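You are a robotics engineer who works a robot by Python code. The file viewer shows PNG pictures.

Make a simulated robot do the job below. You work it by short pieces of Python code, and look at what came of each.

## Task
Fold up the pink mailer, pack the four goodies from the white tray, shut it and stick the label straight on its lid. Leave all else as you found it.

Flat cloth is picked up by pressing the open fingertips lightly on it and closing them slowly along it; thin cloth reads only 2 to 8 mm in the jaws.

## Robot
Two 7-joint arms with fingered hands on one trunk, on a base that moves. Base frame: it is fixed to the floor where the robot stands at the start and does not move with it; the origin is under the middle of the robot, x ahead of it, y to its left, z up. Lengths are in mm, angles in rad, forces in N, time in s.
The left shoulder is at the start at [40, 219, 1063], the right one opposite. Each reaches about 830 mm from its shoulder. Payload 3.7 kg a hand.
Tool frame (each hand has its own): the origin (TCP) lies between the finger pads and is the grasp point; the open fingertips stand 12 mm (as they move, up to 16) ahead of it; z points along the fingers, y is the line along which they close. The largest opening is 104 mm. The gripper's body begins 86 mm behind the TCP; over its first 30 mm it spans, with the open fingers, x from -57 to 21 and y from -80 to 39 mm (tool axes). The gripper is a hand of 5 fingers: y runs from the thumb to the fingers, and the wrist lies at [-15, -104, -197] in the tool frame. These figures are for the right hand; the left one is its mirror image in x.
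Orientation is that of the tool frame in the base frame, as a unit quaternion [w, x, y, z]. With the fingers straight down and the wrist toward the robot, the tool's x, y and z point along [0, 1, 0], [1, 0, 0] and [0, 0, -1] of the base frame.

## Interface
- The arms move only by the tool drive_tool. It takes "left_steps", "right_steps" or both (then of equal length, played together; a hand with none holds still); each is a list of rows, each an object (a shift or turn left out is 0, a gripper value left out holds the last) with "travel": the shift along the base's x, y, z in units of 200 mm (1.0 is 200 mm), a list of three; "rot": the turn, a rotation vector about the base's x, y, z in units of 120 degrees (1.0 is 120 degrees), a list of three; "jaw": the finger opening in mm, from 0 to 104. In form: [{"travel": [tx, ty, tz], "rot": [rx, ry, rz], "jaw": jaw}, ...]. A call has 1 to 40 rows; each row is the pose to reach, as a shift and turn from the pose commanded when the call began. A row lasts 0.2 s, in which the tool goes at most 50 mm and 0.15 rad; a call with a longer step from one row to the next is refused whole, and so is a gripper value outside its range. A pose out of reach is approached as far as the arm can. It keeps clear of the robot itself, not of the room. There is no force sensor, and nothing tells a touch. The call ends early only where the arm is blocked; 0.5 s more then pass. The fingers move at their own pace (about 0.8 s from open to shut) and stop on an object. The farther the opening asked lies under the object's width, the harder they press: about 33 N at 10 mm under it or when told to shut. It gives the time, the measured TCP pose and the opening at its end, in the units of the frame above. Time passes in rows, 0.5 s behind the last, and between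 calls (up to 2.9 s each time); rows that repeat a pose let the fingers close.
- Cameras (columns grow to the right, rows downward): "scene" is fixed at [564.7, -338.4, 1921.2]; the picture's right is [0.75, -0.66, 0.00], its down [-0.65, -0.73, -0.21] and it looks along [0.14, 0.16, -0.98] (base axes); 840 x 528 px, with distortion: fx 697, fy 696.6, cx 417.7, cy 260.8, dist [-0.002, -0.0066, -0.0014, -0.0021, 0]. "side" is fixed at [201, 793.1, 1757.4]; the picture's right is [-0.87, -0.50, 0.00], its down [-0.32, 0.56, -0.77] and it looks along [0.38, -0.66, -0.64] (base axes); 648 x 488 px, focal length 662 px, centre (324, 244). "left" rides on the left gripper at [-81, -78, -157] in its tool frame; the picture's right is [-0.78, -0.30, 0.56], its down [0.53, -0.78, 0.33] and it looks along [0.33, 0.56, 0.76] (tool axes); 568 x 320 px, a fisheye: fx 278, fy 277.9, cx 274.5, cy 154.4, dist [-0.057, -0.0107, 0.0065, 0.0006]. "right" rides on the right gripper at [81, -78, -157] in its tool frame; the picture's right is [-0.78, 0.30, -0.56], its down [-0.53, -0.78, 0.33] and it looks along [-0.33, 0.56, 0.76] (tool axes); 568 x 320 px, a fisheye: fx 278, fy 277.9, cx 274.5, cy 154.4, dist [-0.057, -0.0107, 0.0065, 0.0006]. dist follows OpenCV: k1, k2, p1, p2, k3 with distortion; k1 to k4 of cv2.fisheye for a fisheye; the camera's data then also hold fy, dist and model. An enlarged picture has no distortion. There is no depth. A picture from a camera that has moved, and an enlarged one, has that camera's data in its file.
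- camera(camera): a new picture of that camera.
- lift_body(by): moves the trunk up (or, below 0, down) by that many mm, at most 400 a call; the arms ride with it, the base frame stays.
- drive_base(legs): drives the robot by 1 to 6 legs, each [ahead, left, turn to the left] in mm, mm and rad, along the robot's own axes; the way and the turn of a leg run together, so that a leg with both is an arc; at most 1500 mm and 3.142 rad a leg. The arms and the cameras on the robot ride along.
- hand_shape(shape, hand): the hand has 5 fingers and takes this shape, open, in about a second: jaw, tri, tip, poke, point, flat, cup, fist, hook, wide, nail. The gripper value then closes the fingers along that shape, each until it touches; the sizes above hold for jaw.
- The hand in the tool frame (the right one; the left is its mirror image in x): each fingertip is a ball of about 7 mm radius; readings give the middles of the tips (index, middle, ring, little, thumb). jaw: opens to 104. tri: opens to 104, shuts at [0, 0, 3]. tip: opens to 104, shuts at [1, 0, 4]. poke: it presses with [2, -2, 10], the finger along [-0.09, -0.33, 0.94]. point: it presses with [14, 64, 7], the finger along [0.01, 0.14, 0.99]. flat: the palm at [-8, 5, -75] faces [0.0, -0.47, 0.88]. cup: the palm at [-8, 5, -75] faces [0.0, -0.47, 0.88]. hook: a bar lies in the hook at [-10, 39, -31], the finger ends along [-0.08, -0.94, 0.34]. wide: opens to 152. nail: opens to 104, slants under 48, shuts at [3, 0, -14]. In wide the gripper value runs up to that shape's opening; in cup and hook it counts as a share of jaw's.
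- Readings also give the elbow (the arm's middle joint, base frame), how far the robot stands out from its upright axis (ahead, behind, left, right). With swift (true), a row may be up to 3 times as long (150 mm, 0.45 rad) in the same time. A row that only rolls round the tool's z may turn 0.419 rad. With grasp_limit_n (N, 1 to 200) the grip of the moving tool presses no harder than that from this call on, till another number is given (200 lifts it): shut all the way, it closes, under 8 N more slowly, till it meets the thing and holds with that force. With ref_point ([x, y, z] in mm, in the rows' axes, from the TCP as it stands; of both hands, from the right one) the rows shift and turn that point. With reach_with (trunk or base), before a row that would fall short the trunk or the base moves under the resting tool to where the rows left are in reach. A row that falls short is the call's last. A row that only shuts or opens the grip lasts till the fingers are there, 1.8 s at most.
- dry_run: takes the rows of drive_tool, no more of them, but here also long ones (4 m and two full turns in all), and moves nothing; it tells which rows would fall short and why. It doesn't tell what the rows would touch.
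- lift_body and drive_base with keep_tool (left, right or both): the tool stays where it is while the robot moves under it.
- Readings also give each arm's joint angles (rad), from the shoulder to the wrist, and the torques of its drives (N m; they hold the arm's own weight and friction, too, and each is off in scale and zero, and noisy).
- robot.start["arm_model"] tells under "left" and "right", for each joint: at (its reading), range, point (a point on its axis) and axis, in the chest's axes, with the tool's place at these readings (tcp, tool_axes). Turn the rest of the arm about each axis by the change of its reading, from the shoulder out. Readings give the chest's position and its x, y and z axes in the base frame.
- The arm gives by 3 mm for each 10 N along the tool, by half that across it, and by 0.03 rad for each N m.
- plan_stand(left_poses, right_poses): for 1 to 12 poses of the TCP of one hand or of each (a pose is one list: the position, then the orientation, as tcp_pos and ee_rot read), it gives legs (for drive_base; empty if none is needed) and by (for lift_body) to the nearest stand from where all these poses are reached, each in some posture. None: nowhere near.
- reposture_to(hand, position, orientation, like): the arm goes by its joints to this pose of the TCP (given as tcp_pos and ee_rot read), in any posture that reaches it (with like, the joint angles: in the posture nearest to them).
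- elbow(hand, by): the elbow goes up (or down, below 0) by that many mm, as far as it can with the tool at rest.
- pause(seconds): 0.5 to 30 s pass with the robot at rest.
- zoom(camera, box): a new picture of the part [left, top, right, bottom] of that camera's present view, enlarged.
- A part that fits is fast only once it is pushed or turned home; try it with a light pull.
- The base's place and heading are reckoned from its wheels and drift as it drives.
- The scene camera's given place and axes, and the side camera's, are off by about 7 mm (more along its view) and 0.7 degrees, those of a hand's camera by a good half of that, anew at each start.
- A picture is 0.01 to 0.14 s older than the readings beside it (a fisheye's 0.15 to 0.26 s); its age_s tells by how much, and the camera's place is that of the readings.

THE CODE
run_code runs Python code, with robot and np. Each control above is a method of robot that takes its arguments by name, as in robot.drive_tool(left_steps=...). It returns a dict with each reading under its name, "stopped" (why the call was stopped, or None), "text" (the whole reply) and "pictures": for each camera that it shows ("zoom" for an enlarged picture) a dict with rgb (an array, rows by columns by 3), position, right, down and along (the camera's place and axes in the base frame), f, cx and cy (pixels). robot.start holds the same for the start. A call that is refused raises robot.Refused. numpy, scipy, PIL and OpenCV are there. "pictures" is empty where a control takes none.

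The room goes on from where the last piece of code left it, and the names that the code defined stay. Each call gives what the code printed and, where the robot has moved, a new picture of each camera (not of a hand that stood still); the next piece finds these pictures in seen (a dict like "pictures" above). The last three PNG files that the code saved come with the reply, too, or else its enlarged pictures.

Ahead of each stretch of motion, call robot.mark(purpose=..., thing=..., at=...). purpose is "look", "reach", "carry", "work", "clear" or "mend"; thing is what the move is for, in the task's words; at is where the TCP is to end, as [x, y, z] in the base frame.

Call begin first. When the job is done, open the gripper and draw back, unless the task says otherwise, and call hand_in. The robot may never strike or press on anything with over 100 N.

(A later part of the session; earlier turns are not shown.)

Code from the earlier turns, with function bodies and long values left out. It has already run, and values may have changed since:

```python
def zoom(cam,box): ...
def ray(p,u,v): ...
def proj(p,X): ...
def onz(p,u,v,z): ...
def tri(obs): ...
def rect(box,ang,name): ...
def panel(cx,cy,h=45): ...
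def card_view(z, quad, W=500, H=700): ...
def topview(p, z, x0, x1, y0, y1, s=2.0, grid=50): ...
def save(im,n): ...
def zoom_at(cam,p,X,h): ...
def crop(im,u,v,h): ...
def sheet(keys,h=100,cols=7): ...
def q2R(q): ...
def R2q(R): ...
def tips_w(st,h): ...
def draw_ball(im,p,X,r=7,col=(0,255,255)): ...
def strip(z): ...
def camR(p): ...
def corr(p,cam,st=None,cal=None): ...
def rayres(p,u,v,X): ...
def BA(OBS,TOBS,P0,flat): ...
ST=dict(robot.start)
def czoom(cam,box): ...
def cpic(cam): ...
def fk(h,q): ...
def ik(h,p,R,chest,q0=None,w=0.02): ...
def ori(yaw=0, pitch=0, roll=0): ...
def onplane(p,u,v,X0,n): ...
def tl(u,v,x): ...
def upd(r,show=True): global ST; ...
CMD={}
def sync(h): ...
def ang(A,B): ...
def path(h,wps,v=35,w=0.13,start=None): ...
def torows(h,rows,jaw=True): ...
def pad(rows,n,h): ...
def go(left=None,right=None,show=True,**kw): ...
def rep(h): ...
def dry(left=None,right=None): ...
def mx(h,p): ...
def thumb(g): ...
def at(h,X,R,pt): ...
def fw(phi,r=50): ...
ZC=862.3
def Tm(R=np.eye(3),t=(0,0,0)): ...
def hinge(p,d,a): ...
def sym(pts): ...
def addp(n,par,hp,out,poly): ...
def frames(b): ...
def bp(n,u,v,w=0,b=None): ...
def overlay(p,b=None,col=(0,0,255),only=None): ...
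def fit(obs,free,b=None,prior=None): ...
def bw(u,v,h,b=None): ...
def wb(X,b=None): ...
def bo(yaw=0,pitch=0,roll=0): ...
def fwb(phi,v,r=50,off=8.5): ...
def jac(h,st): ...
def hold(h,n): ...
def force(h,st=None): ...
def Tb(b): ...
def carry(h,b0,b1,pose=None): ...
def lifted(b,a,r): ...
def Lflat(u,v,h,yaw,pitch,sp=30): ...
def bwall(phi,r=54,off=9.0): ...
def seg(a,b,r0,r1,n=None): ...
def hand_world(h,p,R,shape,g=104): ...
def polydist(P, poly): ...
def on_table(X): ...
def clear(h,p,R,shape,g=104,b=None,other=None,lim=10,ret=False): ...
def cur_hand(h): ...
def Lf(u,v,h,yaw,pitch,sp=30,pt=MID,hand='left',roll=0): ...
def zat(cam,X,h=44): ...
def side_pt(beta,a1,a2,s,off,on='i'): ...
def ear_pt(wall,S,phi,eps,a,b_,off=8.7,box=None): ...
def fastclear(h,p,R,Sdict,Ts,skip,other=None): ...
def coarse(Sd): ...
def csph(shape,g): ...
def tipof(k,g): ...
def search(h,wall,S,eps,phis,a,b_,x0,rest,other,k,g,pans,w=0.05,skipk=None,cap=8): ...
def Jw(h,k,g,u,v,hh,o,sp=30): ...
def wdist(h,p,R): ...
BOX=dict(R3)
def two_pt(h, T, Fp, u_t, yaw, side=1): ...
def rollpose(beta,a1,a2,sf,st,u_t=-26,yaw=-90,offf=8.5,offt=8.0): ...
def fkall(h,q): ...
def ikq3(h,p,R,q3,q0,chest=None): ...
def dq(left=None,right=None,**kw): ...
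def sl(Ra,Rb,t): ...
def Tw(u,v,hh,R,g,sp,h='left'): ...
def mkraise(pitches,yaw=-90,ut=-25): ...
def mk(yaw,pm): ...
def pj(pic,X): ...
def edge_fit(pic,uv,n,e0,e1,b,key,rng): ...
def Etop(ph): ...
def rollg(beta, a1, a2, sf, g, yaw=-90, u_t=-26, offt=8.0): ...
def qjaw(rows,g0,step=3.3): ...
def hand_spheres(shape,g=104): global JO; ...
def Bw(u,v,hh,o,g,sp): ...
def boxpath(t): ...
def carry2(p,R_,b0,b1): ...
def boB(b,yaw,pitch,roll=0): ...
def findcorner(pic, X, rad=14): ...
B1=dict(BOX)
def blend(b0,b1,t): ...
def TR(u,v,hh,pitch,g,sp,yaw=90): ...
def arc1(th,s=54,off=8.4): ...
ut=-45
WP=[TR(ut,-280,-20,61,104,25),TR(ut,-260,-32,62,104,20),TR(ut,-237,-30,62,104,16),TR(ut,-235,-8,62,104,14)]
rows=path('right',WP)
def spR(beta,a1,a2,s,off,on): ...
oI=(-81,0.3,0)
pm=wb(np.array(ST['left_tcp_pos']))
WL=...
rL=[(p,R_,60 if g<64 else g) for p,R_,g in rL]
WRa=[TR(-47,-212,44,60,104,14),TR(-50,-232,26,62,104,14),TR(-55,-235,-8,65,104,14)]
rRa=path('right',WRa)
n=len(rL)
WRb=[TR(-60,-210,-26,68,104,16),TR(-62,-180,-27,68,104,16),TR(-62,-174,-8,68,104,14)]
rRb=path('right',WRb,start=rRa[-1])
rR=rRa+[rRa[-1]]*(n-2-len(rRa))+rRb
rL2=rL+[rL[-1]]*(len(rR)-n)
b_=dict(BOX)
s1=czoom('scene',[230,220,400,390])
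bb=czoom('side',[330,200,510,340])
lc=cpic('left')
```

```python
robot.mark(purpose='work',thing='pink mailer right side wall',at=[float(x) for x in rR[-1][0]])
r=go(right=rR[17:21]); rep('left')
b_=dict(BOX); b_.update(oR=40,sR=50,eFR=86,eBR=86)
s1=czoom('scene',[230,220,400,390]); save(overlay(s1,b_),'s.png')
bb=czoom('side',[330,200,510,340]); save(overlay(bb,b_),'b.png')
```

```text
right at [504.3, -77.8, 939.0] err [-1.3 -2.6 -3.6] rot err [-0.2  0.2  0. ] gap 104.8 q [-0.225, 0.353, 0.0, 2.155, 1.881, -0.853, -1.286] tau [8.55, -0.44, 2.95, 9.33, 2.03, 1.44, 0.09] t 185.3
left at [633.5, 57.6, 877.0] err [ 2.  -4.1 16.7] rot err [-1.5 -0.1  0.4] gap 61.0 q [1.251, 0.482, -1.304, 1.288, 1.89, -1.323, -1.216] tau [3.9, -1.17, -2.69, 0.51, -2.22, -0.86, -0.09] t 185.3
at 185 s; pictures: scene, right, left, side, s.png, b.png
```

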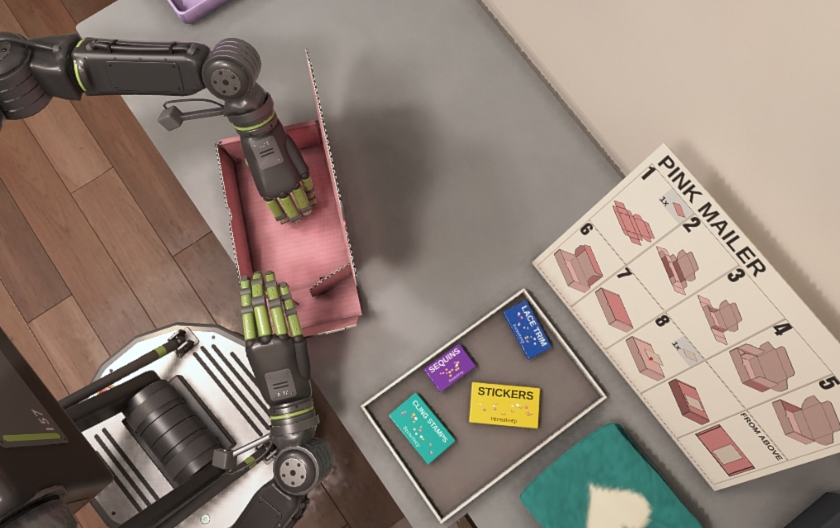

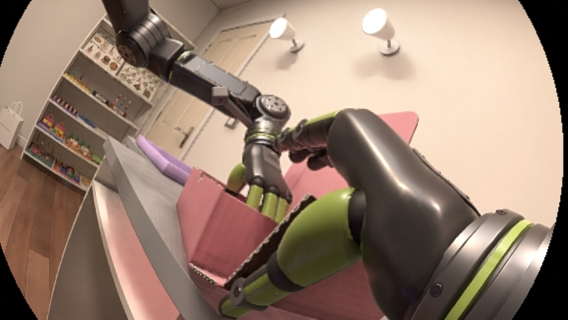

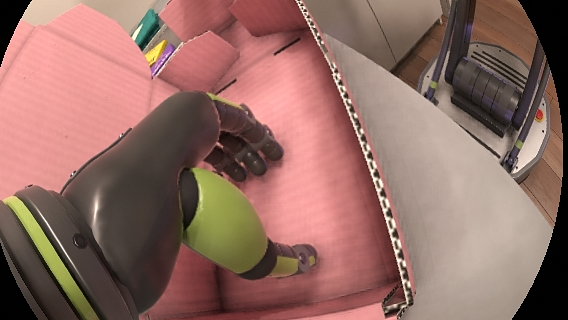

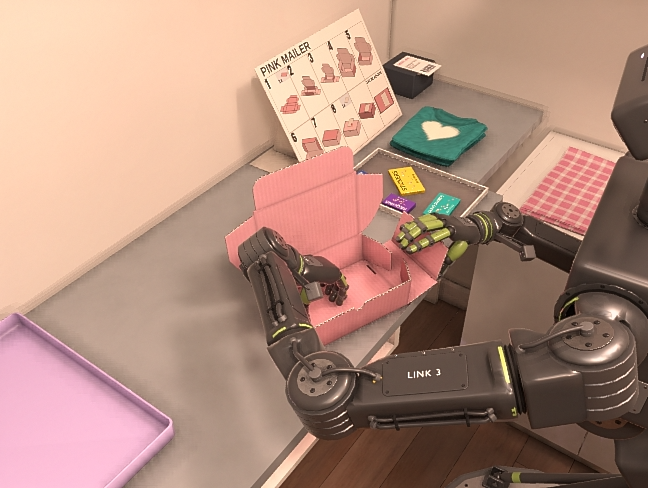

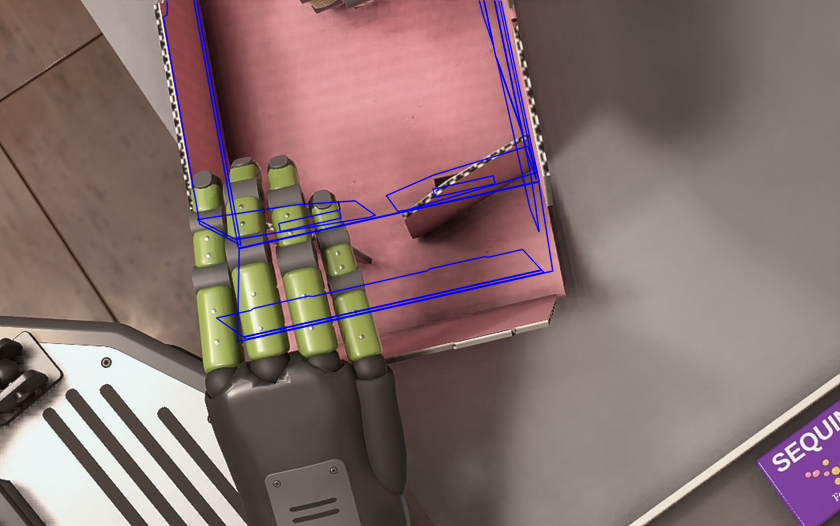

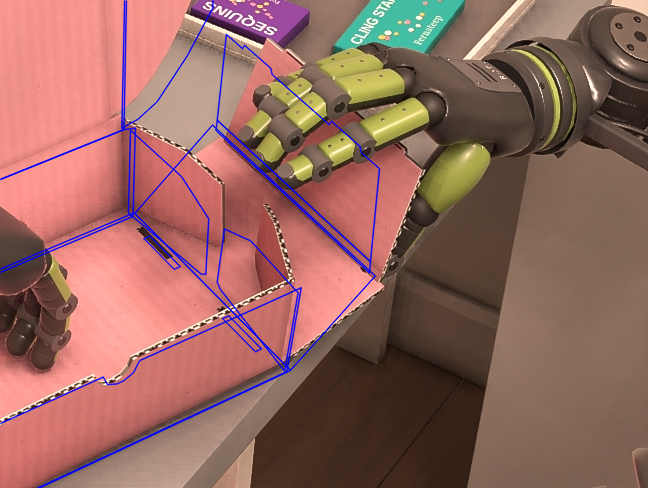

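```python
BOX.update(oR=12,sR=50,eFR=61,eBR=70)
oE=(-90,0.3,0); uE=-17.5
RA1=[TR(-60,-174,2,67,104,14),TR(-62,-190,-12,70,104,16),TR(-62,-222,-6,74,104,18)]
rR1=path('right',RA1)
pm=wb(np.array(ST['left_tcp_pos']))
LA1=[Bw(-10,41,16,oI,60,10),Bw(-11,30,70,(-83,0,0),64,35),Bw(-15,-50,92,(-88,0,0),96,45),Bw(uE,-100,84,oE,104,30),Bw(uE,-106,48,oE,104,22),Bw(uE,-90,36,oE,104,14),Bw(uE,-56,28,oE,104,14),Bw(uE,-49,13,oE,104,10),Bw(uE,-47,-2,oE,104,8)]
rL1=[CMD['left']]*2+qjaw(path('left',LA1),60); rL1=[(p,R_,104 if g>100 else g) for p,R_,g in rL1]
nL=len(rL1)
RA2=[TR(-62,-180,-10,74,104,16),TR(-61,-172,6,74,104,13)]
for be,pi,u_ in ((30,74,-60),(50,72,-58),(68,70,-56)): RA2.append(TR(u_,*spR(be,50,0,55,8.3,'o'),pi,104,12))
rR2=path('right',RA2,start=rR1[-1])
rR=rR1+[rR1[-1]]*(nL-1-len(rR1))+rR2; rLx=rL1+[rL1[-1]]*(len(rR)-nL); print(nL,len(rR)); print(dq(left=rLx,right=rR))
for i in range(len(rR)):
    p,R_,g=rR[i]; X=p+R_@tipof('t',g); tv=wb(X); b_=dict(BOX)
    if i>=nL: b_['oR']=float(max(12,np.degrees(np.arctan2(tv[2],-tv[1]-116))+9)); b_.update(eFR=120,eBR=122)
    oh=hand_world('left',rLx[i][0],rLx[i][1],'jaw',rLx[i][2]); pl=rLx[i][0].copy(); pl[2]=max(pl[2],ZC+11.5)
    print(i,np.round(tv),round(b_['oR']),'R:',clear('right',p,R_,'jaw',g,b=b_,other=oh,lim=14),'| L',np.round(wb(rLx[i][0])),' '.join(x for x in clear('left',pl,rLx[i][1],'jaw',rLx[i][2],b=b_,lim=7).split() if 'desk' not in x and 'base' not in x))
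```

```text
20 28
every row is in reach
0 [ -57. -167.   15.] 12 R: t/iR:-11 thenar/iR:-6 t/oR:-4 t/sR:-3 t/desk:13 palm/iR:14 | L [-10.  42.  -2.] 
1 [ -60. -173.    4.] 12 R: t/oR:-8 t/sR:-8 t/iR:-5 thenar/iR:6 palm/iR:10 t/desk:10 | L [-10.  42.  -2.] 
2 [ -61. -181.   -7.] 12 R: t/oR:6 t/sR:6 palm/iR:9 t/iR:9 l/iR:12 | L [-10.  42.   3.] 
3 [ -62. -193.  -12.] 12 R: i/iR:11 l/iR:11 r/iR:14 | L [-10.  41.  16.] 
4 [ -62. -206.  -11.] 12 R: i/iR:12 | L [-10.  37.  46.] 
5 [ -62. -222.   -6.] 12 R:  | L [-11.  27.  73.] 
6 [ -62. -222.   -6.] 12 R:  | L [-13. -13.  87.] 
7 [ -62. -222.   -6.] 12 R:  | L [-15. -54.  92.] 
8 [ -62. -222.   -6.] 12 R:  | L [-17. -87.  89.] 
9 [ -62. -222.   -6.] 12 R:  | L [ -18. -101.   81.] 
10 [ -62. -222.   -6.] 12 R:  | L [ -18. -105.   59.] 
11 [ -62. -222.   -6.] 12 R:  | L [ -17. -104.   44.] i/eFR:5
12 [ -62. -222.   -6.] 12 R:  | L [-17. -93.  37.] i/eFR:-8 m/eFR:2
13 [ -62. -222.   -6.] 12 R:  | L [-18. -80.  33.] i/eFR:-6 r/eBR:-5 l/eBR:-4 m/eFR:1
14 [ -62. -222.   -6.] 12 R:  | L [-18. -66.  31.] l/eBR:-2 r/eBR:-2 i/eFR:6
15 [ -62. -222.   -6.] 12 R:  | L [-18. -56.  28.] 
16 [ -62. -222.   -6.] 12 R:  | L [-18. -51.  21.] 
17 [ -62. -222.   -6.] 12 R:  | L [-18. -49.  12.] m/oR:4 i/oR:5
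18 [ -62. -222.   -6.] 12 R:  | L [-18. -48.   5.] m/oR:4 i/oR:5
19 [ -62. -203.   -9.] 12 R: i/iR:14 | L [-18. -47.  -2.] m/oR:5 i/oR:6
20 [ -62. -188.  -10.] 12 R: i/iR:11 l/iR:11 t/oR:13 t/sR:13 | L [-18. -47.  -2.] i/eFR:-5 l/eBR:-2 m/oR:5 i/oR:6
21 [ -62. -179.  -10.] 12 R: t/oR:8 t/sR:8 l/iR:9 palm/iR:9 i/iR:11 r/iR:11 t/iR:11 t/desk:14 | L [-18. -47.  -2.] i/eFR:-5 l/eBR:-2 m/oR:5 i/oR:6
22 [ -61. -173.    2.] 12 R: t/oR:-5 t/sR:-5 t/iR:-1 t/desk:11 palm/iR:12 | L [-18. -47.  -2.] i/eFR:-5 l/eBR:-2 m/oR:5 i/oR:6
23 [ -60. -169.   14.] 23 R: t/oR:-4 t/sR:-4 t/iR:1 | L [-18. -47.  -2.] i/eFR:-5 l/eBR:-2 m/oR:5 i/oR:6
24 [ -60. -165.   24.] 35 R: t/oR:-1 t/sR:-1 t/iR:5 i/iR:13 | L [-18. -47.  -2.] i/eFR:-5 l/eBR:-2 m/oR:5 i/oR:6
25 [ -58. -159.   33.] 46 R: t/oR:-1 t/sR:2 t/iR:9 i/iR:14 | L [-18. -47.  -2.] i/eFR:-5 l/eBR:-2 m/oR:5 i/oR:6
26 [ -57. -152.   40.] 57 R: t/oR:-1 t/sR:4 t/iR:11 | L [-18. -47.  -2.] i/eFR:-5 l/eBR:-2 m/oR:5 i/oR:5 r/oR:6
27 [ -56. -144.   47.] 68 R: t/oR:-0 t/sR:5 t/iR:13 | L [-18. -47.  -2.] i/eFR:-5 l/eBR:-2 m/oR:4 i/oR:5 r/oR:5
at 185 s; pictures: scene, side
```

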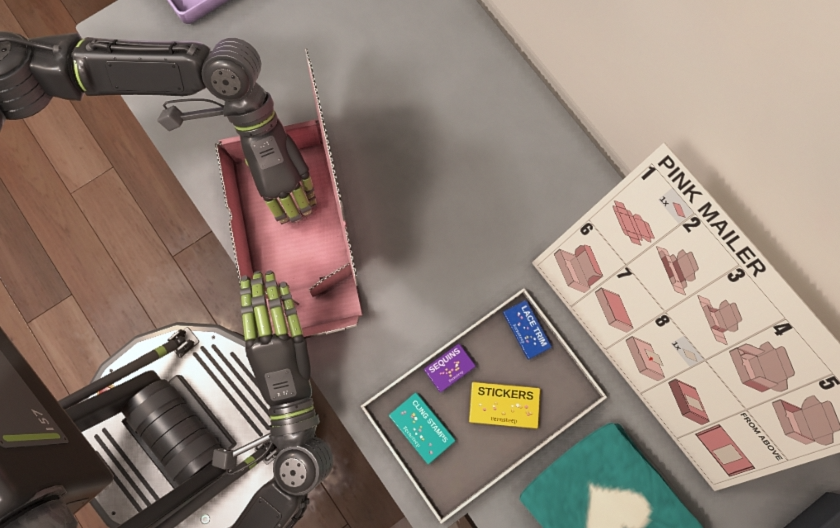

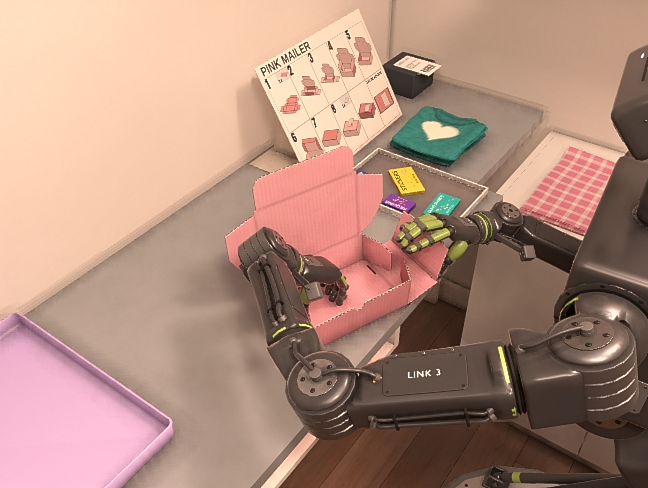

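```python
RA1=[TR(-60,-174,2,68,104,14),TR(-62,-186,-10,74,104,14),TR(-62,-200,-10,78,104,14)]
rR1=path('right',RA1); rRx=rR1+[rR1[-1]]*(nL-len(rR1))
print([clear('right',*rRx[i][:2],'jaw',104,other=hand_world('left',rL1[i][0],rL1[i][1],'jaw',rL1[i][2]),lim=25) for i in (8,9,10,11,12)])
ok=dq(left=rL1,right=rRx); print(ok)
robot.mark(purpose='mend',thing='pink mailer right ears',at=[float(x) for x in rL1[-1][0]])
r=go(left=rL1,right=rRx)
print([ (k,np.round(wb(v),1).tolist()) for k,v in zip('imrlt',tips_w(ST,'left'))])
b_=dict(BOX); b_.update(eFR=122,eBR=122)
s1=czoom('scene',[230,220,400,390]); save(overlay(s1,b_),'s.png')
bb=czoom('side',[330,200,510,340]); save(overlay(bb,b_),'b.png')
```

```text
['i/iR:12 l/iR:15 t/oR:20 t/sR:20 r/iR:20 t/desk:22 r/other i:24 r/other m:24 t/iR:24 m/iR:25', 'r/other i:12 i/iR:12 r/other m:14 l/iR:15 l/other m:18 m/other i:18 t/oR:20 t/sR:20 r/iR:20 t/desk:22 t/iR:24 m/iR:25', 'i/iR:12 r/other m:13 r/other i:14 l/iR:15 l/other m:15 m/other i:19 t/oR:20 t/sR:20 r/iR:20 t/desk:22 t/iR:24 m/iR:25', 'i/iR:12 l/iR:15 r/other m:17 r/other i:20 t/oR:20 t/sR:20 r/iR:20 l/other m:21 t/desk:22 m/other i:23 t/iR:24 m/iR:25', 'i/iR:12 l/iR:15 t/oR:20 t/sR:20 r/iR:20 t/desk:22 t/iR:24 m/iR:25']
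every row is in reach
left at [581.5, -16.5, 872.4] err [-0.6 -3.8 12.1] rot err [-1.7 -0.2 -0.2] gap 95.4 q [1.246, 0.354, -1.353, 1.386, 1.857, -1.295, -1.159] tau [9.94, -1.46, 0.3, 0.35, -1.86, -0.34, 0.19] t 190.7
right at [473.6, -115.1, 912.8] err [-0.8  1.3  2.4] rot err [-0.2  0.1 -0.1] gap 99.0 q [-0.354, 0.232, 0.134, 1.951, 2.292, -1.131, -1.731] tau [2.21, 1.8, 2.01, 5.96, 0.82, -0.15, 0.13] t 190.7
[('i', [-22.6, -107.8, 8.8]), ('m', [-4.9, -110.9, 8.7]), ('r', [10.7, -111.4, 12.1]), ('l', [25.7, -107.6, 30.7]), ('t', [-16.1, 8.9, 7.3])]
at 191 s; pictures: scene, right, left, side, s.png, b.png
```

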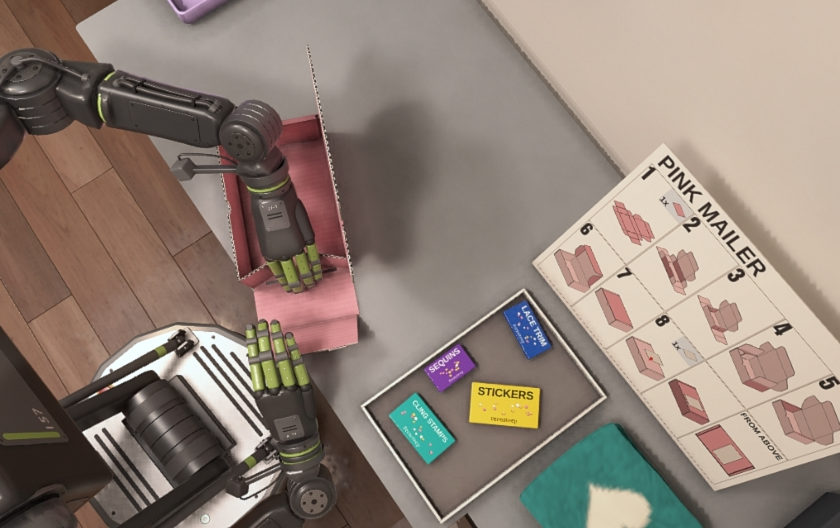

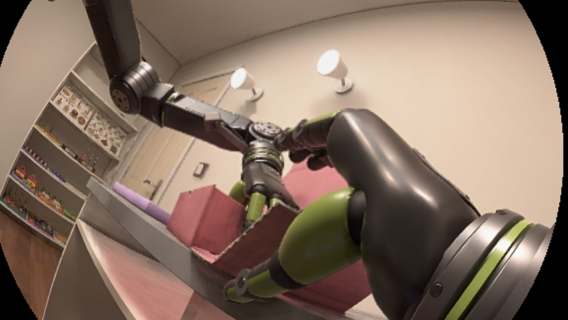

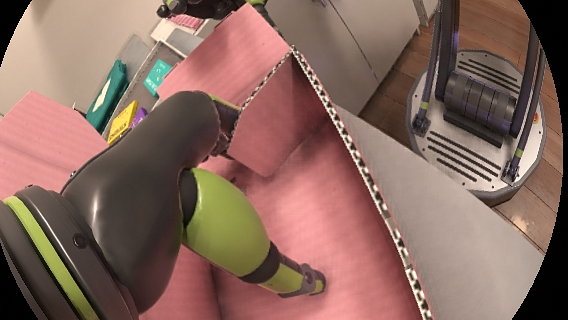

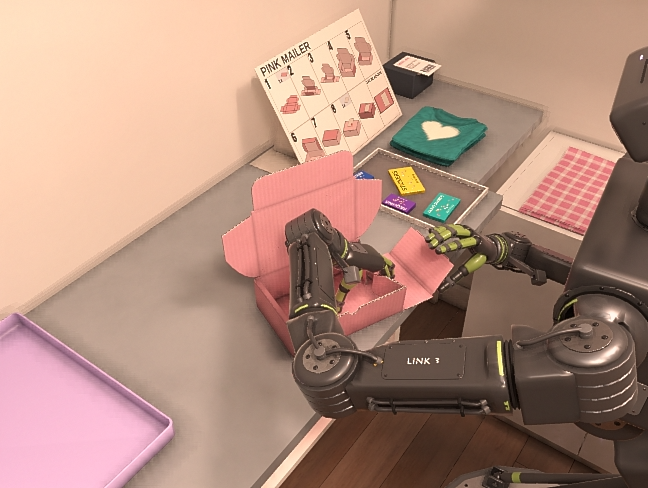

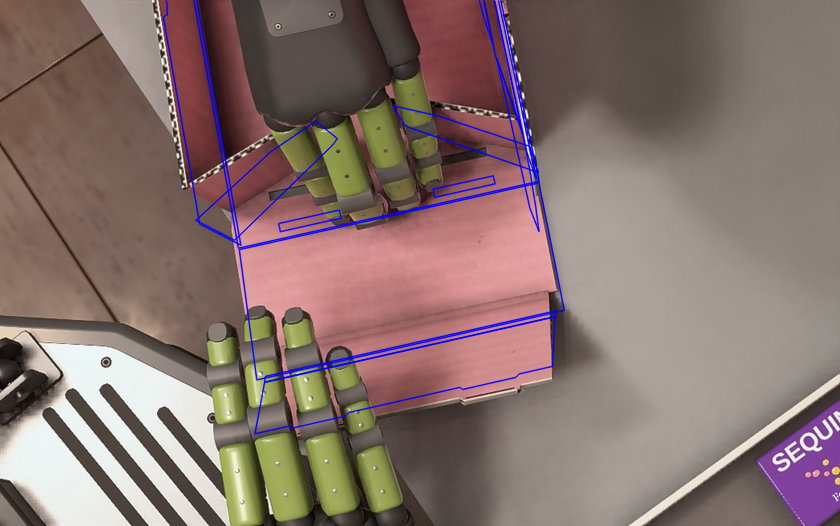

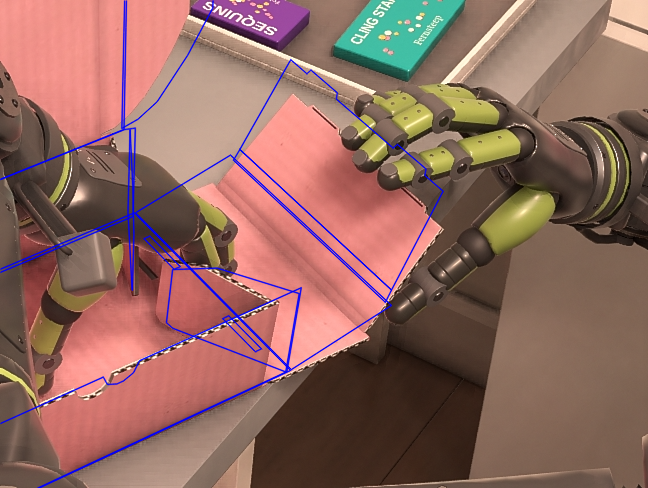

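```python
obs=[(s1,555,290,'oR',(75.7,-185)),(s1,552,379,'iR',(68.4,-257.2)),(s1,184,187,'F',(-142.4,-113.5)),(s1,270,195,'base',(-52.5,-109.3)),(s1,486,152,'base',(52.5,-109.3)),(bb,296,96,'iR',(68.4,-257.2)),(bb,444,230,'iR',(-68.4,-257.2)),(bb,279,301,'F',(-142.4,-113.5)),(bb,368,340,'oR',(-75.7,-185))]
res=fit(obs,['x','y','yaw','F','oR','sR','iR'],b={**BOX,'oR':0}); BOX.update({k:float(res[k]) for k in ['x','y','yaw','F']}); BOX.update(oR=0,sR=45,iR=0,eFR=108,eBR=110)
tp=tips_w(ST,'left'); print([ (k,np.round(wb(v),1).tolist()) for k,v in zip('imrlt',tp)])
pL,RL,_=CMD['left']; Tcmd=pL+RL@mx('left',tipof('t',104)); print(np.round(wb(Tcmd),1))
def Lp(pi,dz=0): R_=bo(-90.0+(B1['yaw']*0)+(-28.8-BOX['yaw']),pi); return (at('left',Tcmd+np.array([0,0,dz]),R_,tipof('t',104)),R_,104)
for pi in (10,12,14):
  for be in (55,62,68):
    p,R_,g=Lp(pi); b_=dict(BOX); b_.update(oR=be,eFR=118,eBR=118)
    print(pi,be,' '.join(x for x in clear('left',p+(tp[4]-Tcmd),R_,'jaw',104,b=b_,lim=7).split() if 'desk' not in x and 'base' not in x), np.round(wb(p+(tp[4]-Tcmd)+R_@mx('left',tipof('m',104)))))
```

```text
{'x': np.float64(628.3), 'y': np.float64(33.6), 'yaw': np.float64(-29.9), 'F': np.float64(84.6), 'oR': np.float64(-0.4), 'sR': np.float64(47.3), 'iR': np.float64(-1.2)} res [0.1 1.2 1.2 1.9 2.3 0.5 0.9 1.5 1.4]
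[('i', [-20.8, -124.1, 8.8]), ('m', [-3.1, -126.9, 8.7]), ('r', [12.5, -127.0, 12.1]), ('l', [27.4, -123.0, 30.7]), ('t', [-16.6, -7.3, 7.3])]
[-18.1  -4.2  -4.3]
10 55 m/oR:1 i/oR:1 r/oR:3 l/eBR:7 [  -3. -123.   26.]
10 62 m/oR:-3 i/oR:-2 r/oR:-0 l/eBR:7 [  -3. -123.   26.]
10 68 m/oR:-6 i/oR:-5 r/oR:-4 m/iR:6 l/eBR:7 [  -3. -123.   26.]
12 55 m/oR:3 i/oR:4 r/oR:6 [  -3. -122.   30.]
12 62 m/oR:-0 i/oR:0 r/oR:2 [  -3. -122.   30.]
12 68 m/oR:-3 i/oR:-3 r/oR:-1 m/iR:7 [  -3. -122.   30.]
14 55 m/oR:6 [  -3. -122.   34.]
14 62 m/oR:2 i/oR:3 r/oR:5 [  -3. -122.   34.]
14 68 m/oR:-1 i/oR:-1 r/oR:1 [  -3. -122.   34.]
at 191 s; pictures: none, as the robot has not moved
```

```python
rL=[Lp(4,-0.5),Lp(9,-1),Lp(14,-2)]
RA2=[TR(-63,-182,-24,72,104,16),TR(-62,-174,-10,72,104,14)]
for be,pi,u_ in ((15,72,-61),(32,72,-60),(50,71,-58),(65,70,-56)): RA2.append(TR(u_,*spR(be,50,0,55,8.3,'o'),pi,104,12))
rR=path('right',RA2); rLx=rL+[rL[-1]]*(len(rR)-3)
for i,(p,R_,g) in enumerate(rR):
    X=p+R_@tipof('t',g); tv=wb(X); b_=dict(BOX); b_['oR']=float(max(0,np.degrees(np.arctan2(tv[2],-tv[1]-116))+9))
    print(i,np.round(tv),round(X[0]-(521+0.082*(X[1]-135))),clear('right',p,R_,'jaw',g,b=b_,other=hand_world('left',rLx[i][0]+np.array([0,0,13]),rLx[i][1],'jaw',104),lim=10))
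print(dq(left=rLx,right=rR))
```

```text
0 [ -61. -202.  -21.] -26 
1 [ -63. -190.  -24.] -22 
2 [ -63. -182.  -24.] -19 palm/iR:4 t/oR:8 t/sR:8 t/iR:9
3 [ -62. -175.  -12.] -15 t/oR:-5 t/sR:-5 t/iR:-4 thenar/iR:-1 palm/iR:6 t/desk:8
4 [ -61. -172.   -1.] -14 t/oR:-8 t/sR:-8 t/iR:-6 thenar/iR:3 t/desk:6 palm/iR:7
5 [ -61. -169.   10.] -12 t/sR:-5 t/oR:-5 t/iR:-2 t/desk:9
6 [ -60. -167.   20.] -10 t/oR:-2 t/sR:-2 t/iR:3
7 [ -59. -161.   30.] -7 t/oR:-1 t/sR:0 t/iR:7
8 [ -57. -154.   38.] -3 t/oR:-1 t/sR:3 t/iR:10
9 [ -56. -146.   45.] 2 t/oR:-0 t/sR:5
every row is in reach
at 193 s; pictures: scene, side
```

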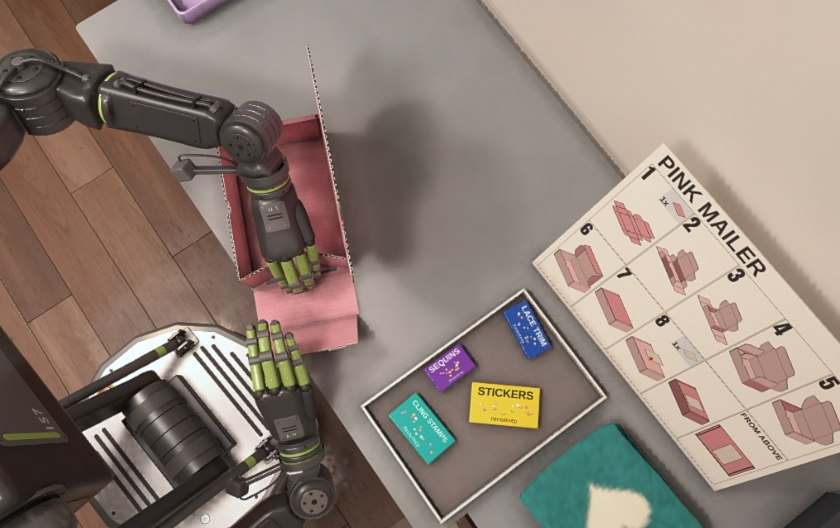

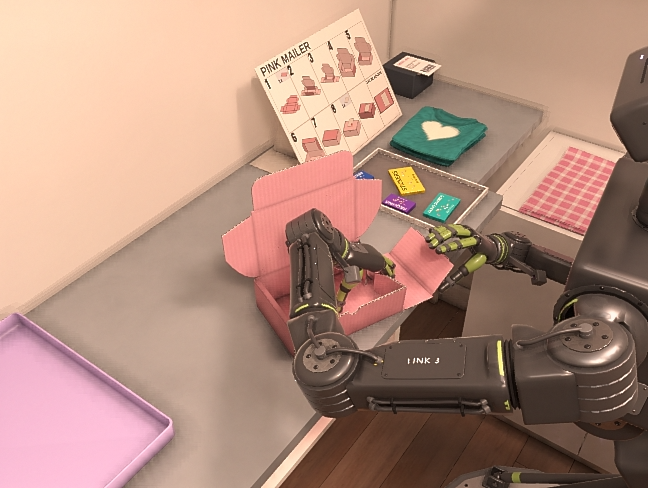

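```python
RA2=[TR(-64,-184,-24,72,104,16),TR(-64,-177,-10,72,104,14)]
for be,pi,u_ in ((15,72,-63),(32,72,-61),(50,71,-58),(65,70,-56)): RA2.append(TR(u_,*spR(be,50,0,56,8.3,'o'),pi,104,12))
rR=path('right',RA2); rLx=rL+[rL[-1]]*(len(rR)-3)
robot.mark(purpose='work',thing='pink mailer right side wall',at=[float(x) for x in rR[-1][0]])
r=go(left=rLx,right=rR)
b_=dict(BOX); b_.update(oR=65,eFR=115,eBR=115)
s1=czoom('scene',[230,200,400,370]); save(overlay(s1,b_),'s.png')
bb=czoom('side',[330,200,510,340]); save(overlay(bb,b_),'b.png')
```

```text
left at [584.8, -13.0, 886.0] err [ 1.6 -2.2 13.8] rot err [ 1.2 -1.3 -0. ] gap 94.2 q [1.19, 0.386, -1.274, 1.316, 2.009, -1.318, -1.295] tau [8.36, 0.09, 0.35, 0.46, -1.14, -0.1, -0.08] t 196.1
right at [514.0, -49.8, 964.6] err [-1.9 -0.2  0.1] rot err [-0.1 -0.   0. ] gap 101.9 q [-0.182, 0.321, -0.101, 2.149, 1.958, -0.742, -1.388] tau [5.08, 0.09, 2.72, 6.17, 0.84, 0.35, -0.02] t 196.1
at 197 s; pictures: scene, right, left, side, s.png, b.png
```

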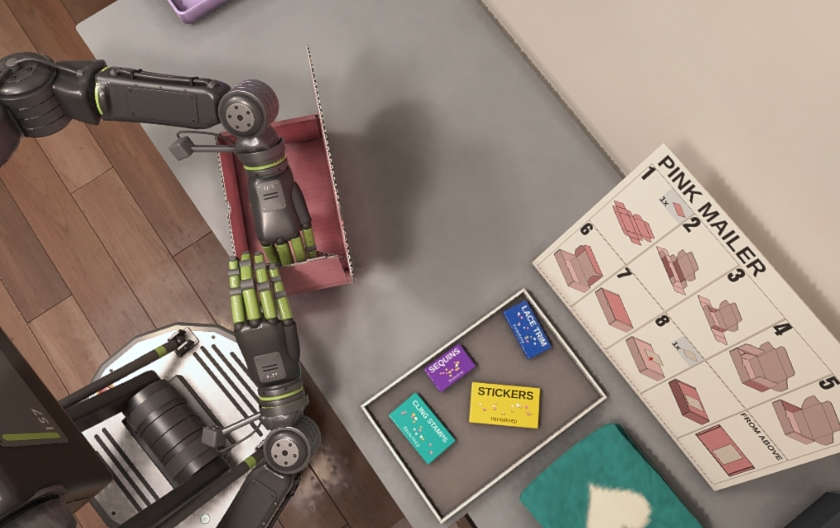

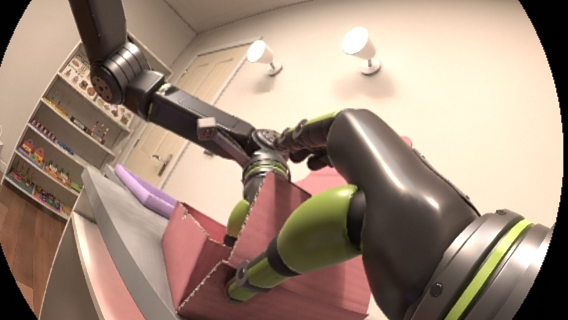

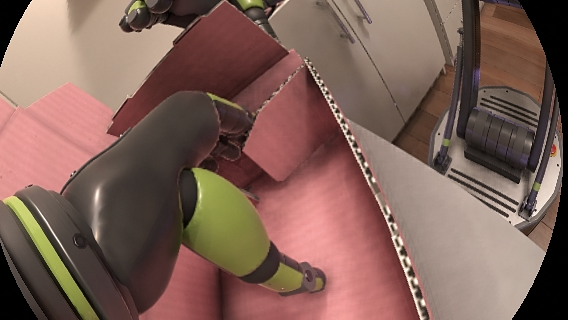

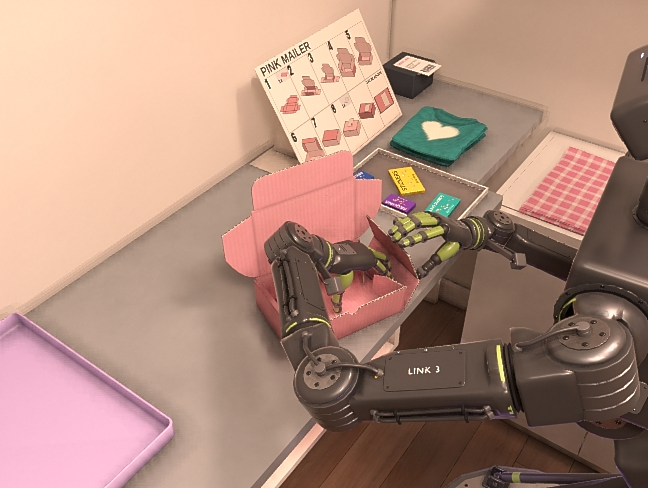

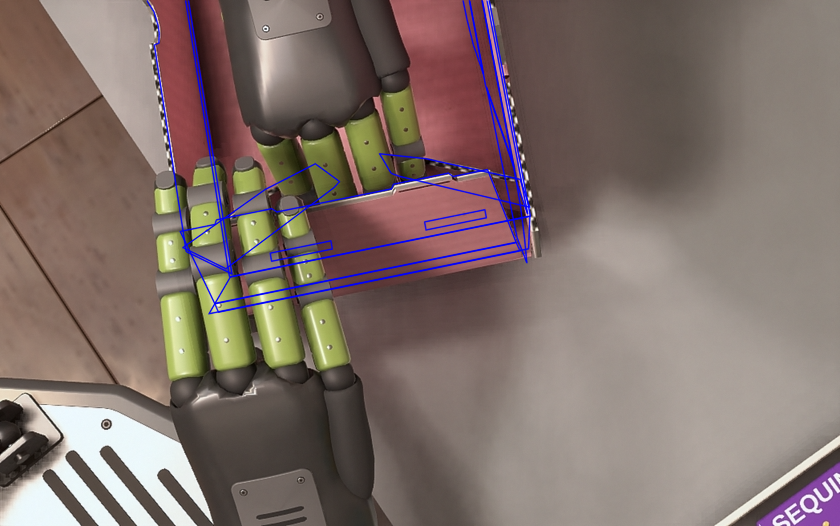

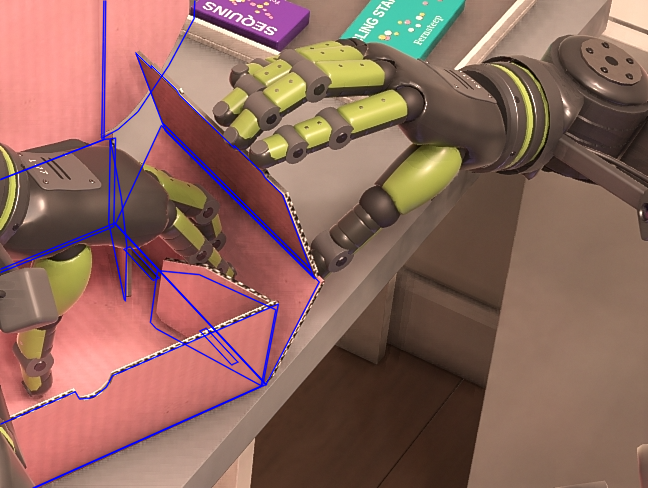

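```python
tp=tips_w(ST,'left'); print([ (k,np.round(wb(v),1).tolist()) for k,v in zip('imrlt',tp)],ST['left_fingertips'])
rL=[Lp(p_,-2) for p_ in (20,27,34,39,40)]
RA3=[TR(-54,*spR(72,50,0,56,8.3,'o'),70,104,9),TR(-52,*spR(85,50,0,56,8.3,'o'),70,104,9)]
rR=[CMD['right']]*3+path('right',RA3); n=max(len(rR),len(rL)); rLx=rL+[rL[-1]]*(n-len(rL))
for i in range(n):
    p,R_,g=rR[i]; X=p+R_@tipof('t',g); tv=wb(X); b_=dict(BOX); b_.update(oR=float(np.degrees(np.arctan2(tv[2],-tv[1]-116))+9),sR=47,eFR=90,eBR=90)
    pl=rLx[i][0]+(tp[4]-Tcmd)+np.array([0,0,2])
    print(i,np.round(tv),round(b_['oR']),clear('right',p,R_,'jaw',g,b=b_,other=hand_world('left',pl,rLx[i][1],'jaw',104),lim=16),'| L',clear('left',pl,rLx[i][1],'jaw',104,b=b_,lim=14))
print(dq(left=rLx,right=rR))
```

```text
[('i', [-19.6, -117.4, 30.9]), ('m', [-2.4, -120.6, 33.6]), ('r', [13.6, -121.0, 36.7]), ('l', [27.7, -104.7, 48.4]), ('t', [-16.9, -5.8, 10.8])] [[-6.1, 55.4, 4.7], [11.1, 59.4, 2.9], [27.1, 60.7, 0.2], [41.6, 47.5, -14.5], [-1.5, -57.8, 0.6]]
0 [ -56. -146.   46.] 65 t/oR:-0 t/sR:5 t/iR:12 | L i/eFR:-8 r/eBR:-4 m/eFR:-1 l/eBR:2 m/eBR:3 t/base:3 t/desk:5 m/oR:11 i/oR:12 m/iR:13 r/oR:14
1 [ -56. -146.   46.] 65 t/oR:-0 t/sR:5 t/iR:12 | L i/eFR:-4 m/eFR:2 t/base:3 r/eBR:5 t/desk:5 m/eBR:9
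2 [ -56. -146.   46.] 65 t/oR:-0 t/sR:5 t/iR:12 | L t/base:3 t/desk:5 i/eFR:9
3 [ -54. -141.   49.] 72 t/oR:-0 t/sR:6 t/iR:13 | L t/base:3 t/desk:5 m/iR:12
4 [ -53. -135.   52.] 79 t/oR:0 t/sR:6 t/iR:14 t/eFR:15 | L m/iR:1 t/base:3 r/iR:4 t/desk:5 i/iR:6 l/iR:10
5 [ -52. -128.   54.] 86 t/oR:0 t/sR:7 t/eFR:8 t/iR:15 | L m/iR:-9 r/iR:-8 i/iR:-3 l/iR:-3 t/base:3 t/desk:5 m/sR:13 i/sR:13
every row is in reach
at 199 s; pictures: scene, side
```

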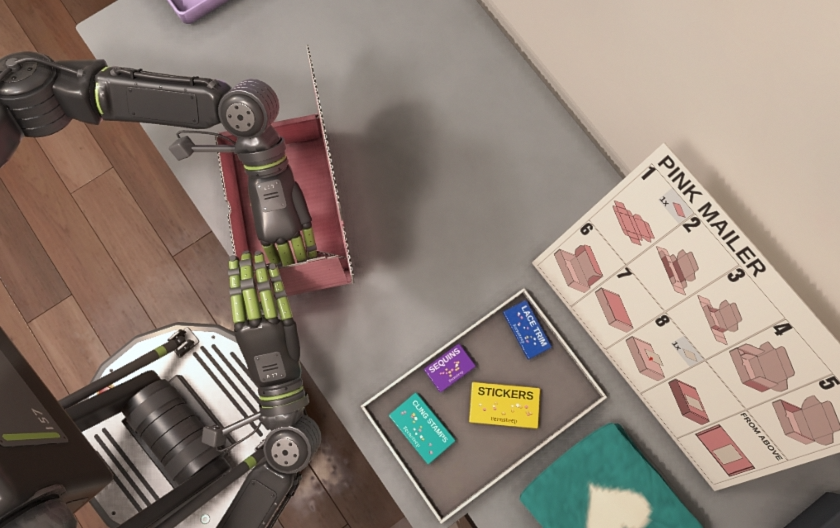

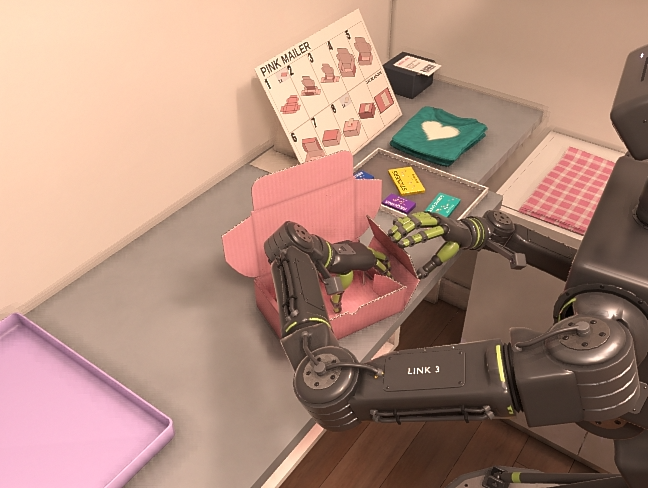

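```python
RA3=[TR(-54,*spR(72,50,0,56,8.3,'o'),70,104,9),TR(-52,*spR(84,50,0,56,8.3,'o'),70,104,9)]
r1=path('right',RA3)
r2=path('right',[TR(-48,*spR(66,50,0,56,8.3,'o'),68,104,14),TR(-42,*spR(50,50,0,56,8.3,'o'),66,104,14),TR(-38,*spR(37,50,0,56,8.3,'o'),64,104,14)],start=r1[-1])
rR=[CMD['right']]*3+r1+r2
n0=len(rR)-1
LB=[(rL[-1][0]+np.array([0,0,22.]),rL[-1][1],104,12),Bw(-14,-15,80,(-86,22,0),84,30),Bw(-11,30,58,(-82,6,0),60,30),Bw(-10,42,22,oI,60,22),Bw(-10,42,-2,oI,60,9)]
l2=qjaw(path('left',LB,start=rL[-1]),104); l2=[(p,R_,60 if g<64 else g) for p,R_,g in l2]
rLx=rL+[rL[-1]]*(n0-len(rL))+l2; rRx=rR+[rR[-1]]*(len(rLx)-len(rR))
for i in range(n0,len(rLx)):
    b_=dict(BOX); b_.update(oR=42,sR=47,eFR=78,eBR=78)
    print(i,np.round(wb(rLx[i][0])),clear('left',*rLx[i][:2],'jaw',rLx[i][2],b=b_,lim=10,other=hand_world('right',*rRx[i][:2],'jaw',104)))
ok=dq(left=rLx,right=rRx); print(len(rLx),ok)
if ok.startswith('every'):
    robot.mark(purpose='work',thing='pink mailer right side wall',at=[float(x) for x in rRx[-1][0]])
    r=go(left=rLx,right=rRx)
    s1=czoom('scene',[230,200,400,370]); save(overlay(s1,b_),'s.png')
    bb=czoom('side',[330,200,510,340]); save(overlay(bb,b_),'b.png')
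```

```text
9 [-17. -48.  45.] t/base:-2 t/desk:1
10 [-17. -48.  57.] 
11 [-16. -38.  70.] 
12 [-14. -21.  79.] 
13 [-13.  -1.  77.] 
14 [-12.  21.  66.] 
15 [-11.  34.  50.] 
16 [-10.  41.  27.] 
17 [-10.  42.  13.] m/base:2 i/base:3 t/base:3 m/desk:5 i/desk:5 t/desk:5 r/base:6 r/desk:9
18 [-10.  42.   3.] m/base:-8 i/base:-7 t/base:-7 m/desk:-5 i/desk:-5 t/desk:-5 r/base:-4 r/desk:-1
19 [-10.  42.  -2.] t/base:-9 m/base:-8 r/base:-8 i/base:-8 t/desk:-8 i/desk:-7 m/desk:-7 r/desk:-7 l/base:7 l/desk:9
20 every row is in reach
left at [641.1, 72.7, 872.7] err [ 0.5 -2.3 12.4] rot err [-0.3 -0.5  0.3] gap 54.8 q [1.262, 0.478, -1.307, 1.236, 1.892, -1.363, -1.272] tau [7.48, -0.49, -0.5, -0.06, -1.88, -0.14, -0.07] t 205.2
right at [524.7, -68.5, 942.5] err [-0.4  1.1  0.4] rot err [-0.  -0.2  0.1] gap 100.6 q [-0.155, 0.401, -0.082, 2.112, 1.923, -0.756, -1.319] tau [5.25, 1.73, 2.88, 5.76, 0.67, 0.28, 0.11] t 205.2
at 205 s; pictures: scene, right, left, side, s.png, b.png
```

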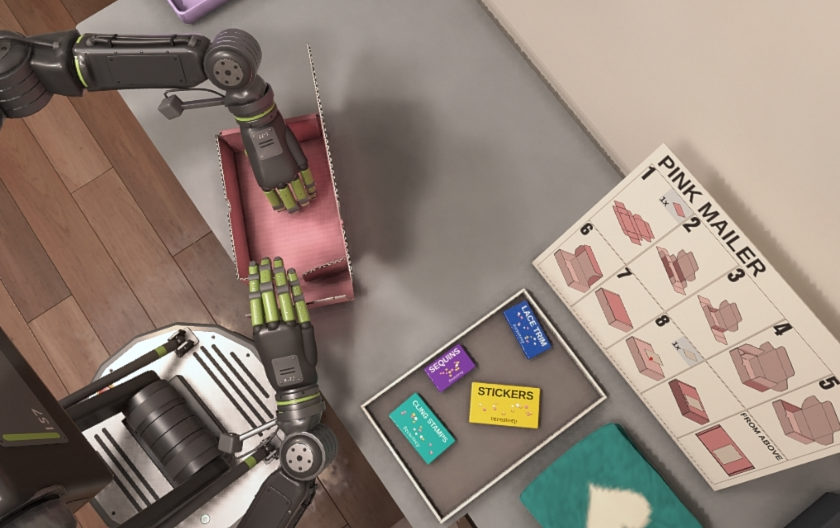

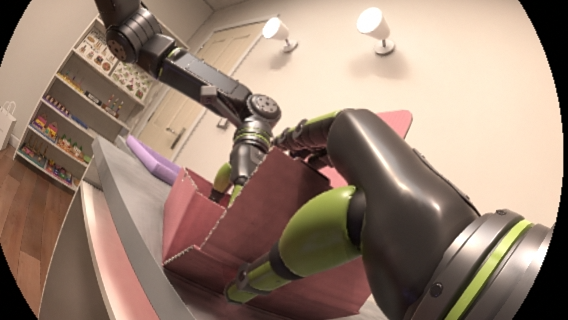

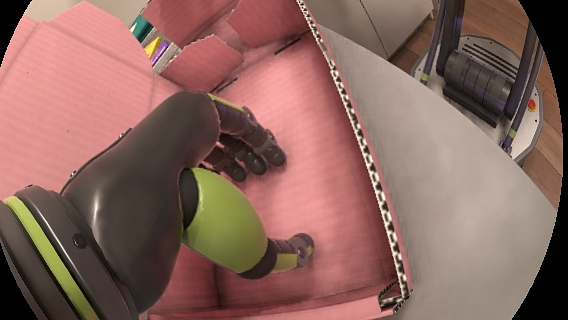

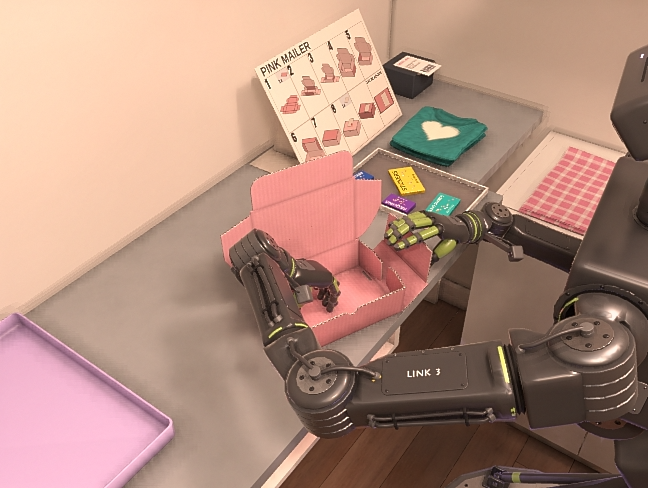

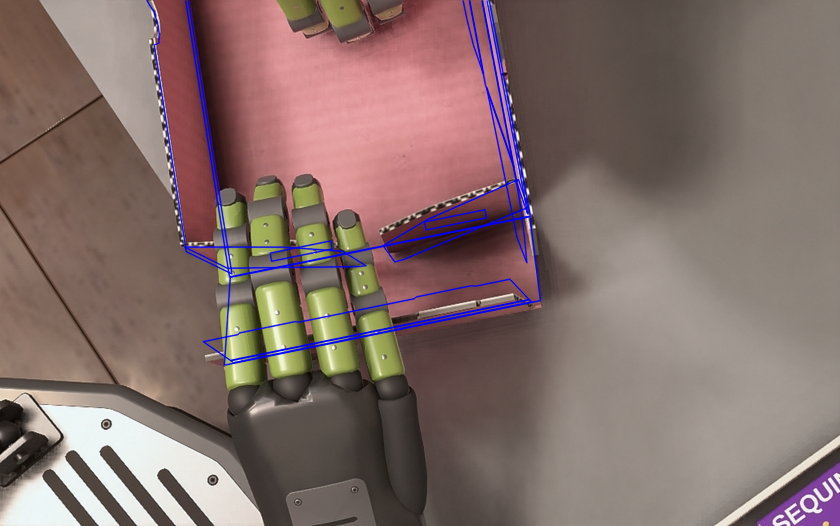

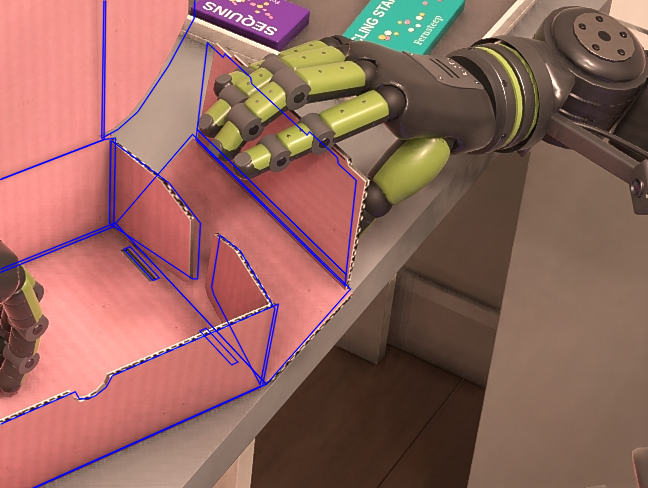

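```python
BOX.update(oR=40,sR=42,iR=0,eFR=77,eBR=82)
def rollR(beta,a1,a2,st,g,u_t=-20,yaw=90,offt=8.3):
    T=side_pt(beta,a1,a2,st,offt,'o')
    sf=min(np.arange(12,66,0.25),key=lambda s:abs(np.linalg.norm(np.array(side_pt(beta,a1,a2,s,8.5,'i'))-T)-np.hypot(*(tipof('m',g)-tipof('t',g))[1:])))
    p,R_,g2,pi=two_pt('right',T,side_pt(beta,a1,a2,sf,8.5,'i'),u_t,yaw,side=-1); return p,R_,g,pi,sf
sched=[(92,44,0,56),(92,60,0,56),(92,78,0,55),(92,90,5,53),(91,97,15,48),(91,100,30,40),(91,100,46,29)]
for t in sched:
    p,R_,g,pi,sf=rollR(*t,42); b_=dict(BOX); b_.update(oR=t[0],sR=t[1],iR=t[2],eFR=92,eBR=92)
    print(t,np.round(wb(p),1),round(pi,1),sf,clear('right',p,R_,'jaw',g,b=b_,other=cur_hand('left'),lim=14))
RA4=[TR(-36,*spR(52,50,0,56,8.3,'o'),65,104,12),TR(-28,*spR(72,50,0,56,8.3,'o'),65,104,12),TR(-20,*spR(93,50,0,56,8.3,'o'),65,104,12),TR(-20,*spR(93,50,0,56,8.3,'o'),65,38,4.5)]
rA=qjaw(path('right',RA4),104); rA[-1]=(rA[-1][0],rA[-1][1],38); rA+=[rA[-1]]
w42=TR(-20,*spR(92,50,0,56,8.3,'o'),63,42,5); rA+=[w42[:3]]
rB=path('right',[(*rollR(*t,42)[:3],7) for t in sched],start=rA[-1],w=0.09)
print([round(x[2]) for x in rA],len(rB)); print(dq(right=rA+rB))
b_=dict(BOX); b_.update(oR=93,sR=42,eFR=92,eBR=92)
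for x in rA[5:]: print(round(x[2]),clear('right',x[0],x[1],'jaw',x[2],b=b_,other=cur_hand('left'),lim=10))
```

```text
(92, 44, 0, 56) [ -20.  -108.2   80.5] 57.0 32.5 t/oR:-1 m/iR:0 i/iR:0 t/eFR:3 r/iR:4 t/sR:6 t/iR:14
(92, 60, 0, 56) [ -20.  -103.3   77.1] 45.1 32.75 t/oR:-1 m/iR:0 i/iR:0 t/eFR:3 r/iR:4 t/sR:6 t/iR:14
(92, 78, 0, 55) [-20.  -98.9  71.5] 32.3 33.75 t/oR:-1 m/iR:0 i/iR:0 t/eFR:3 r/iR:4 t/sR:6 t/iR:13
(92, 90, 5, 53) [-20.  -96.   64.8] 21.2 35.5 t/oR:-1 m/iR:0 i/iR:0 t/eFR:3 r/iR:4 t/sR:6 t/iR:13
(91, 97, 15, 48) [-20.  -95.6  56.3] 13.9 38.25 t/oR:-1 m/iR:0 i/iR:0 r/iR:4 t/eFR:4 t/sR:7 t/iR:14
(91, 100, 30, 40) [-20.  -94.6  44.1] 5.1 45.25 t/oR:-1 m/iR:0 i/iR:0 r/iR:3 t/eFR:5 t/sR:6 t/iR:14 l/iR:14
(91, 100, 46, 29) [-20.  -94.4  27.8] -5.4 58.75 t/oR:-1 m/iR:0 i/iR:0 t/sR:1 r/iR:3 t/eFR:5 t/iR:8 thenar/oR:9 thenar/sR:9 l/iR:13 thenar/iR:14 m/base:14
[104, 104, 104, 104, 104, 97, 89, 80, 72, 63, 55, 46, 38, 38, 42] 14
every row is in reach
97 t/oR:-2 t/eFR:1 t/sR:3
89 t/oR:-3 t/sR:-0 t/eFR:-0 t/iR:8
80 t/oR:-5 t/sR:-3 t/eFR:-1 t/iR:5
72 t/oR:-6 t/sR:-4 t/eFR:-1 t/iR:4
63 t/oR:-6 t/sR:-4 t/eFR:-1 t/iR:4
55 t/oR:-5 t/sR:-3 t/eFR:-1 t/iR:5
46 t/oR:-3 t/eFR:-0 t/sR:1 t/iR:9 m/iR:10 i/iR:10
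38 t/oR:-1 t/eFR:2 m/iR:6 t/sR:6 i/iR:6 r/iR:10
38 t/oR:-1 t/eFR:2 m/iR:6 t/sR:6 i/iR:6 r/iR:10
42 t/oR:0 t/eFR:3 m/iR:6 i/iR:6 t/sR:7
at 205 s; pictures: scene, side
```

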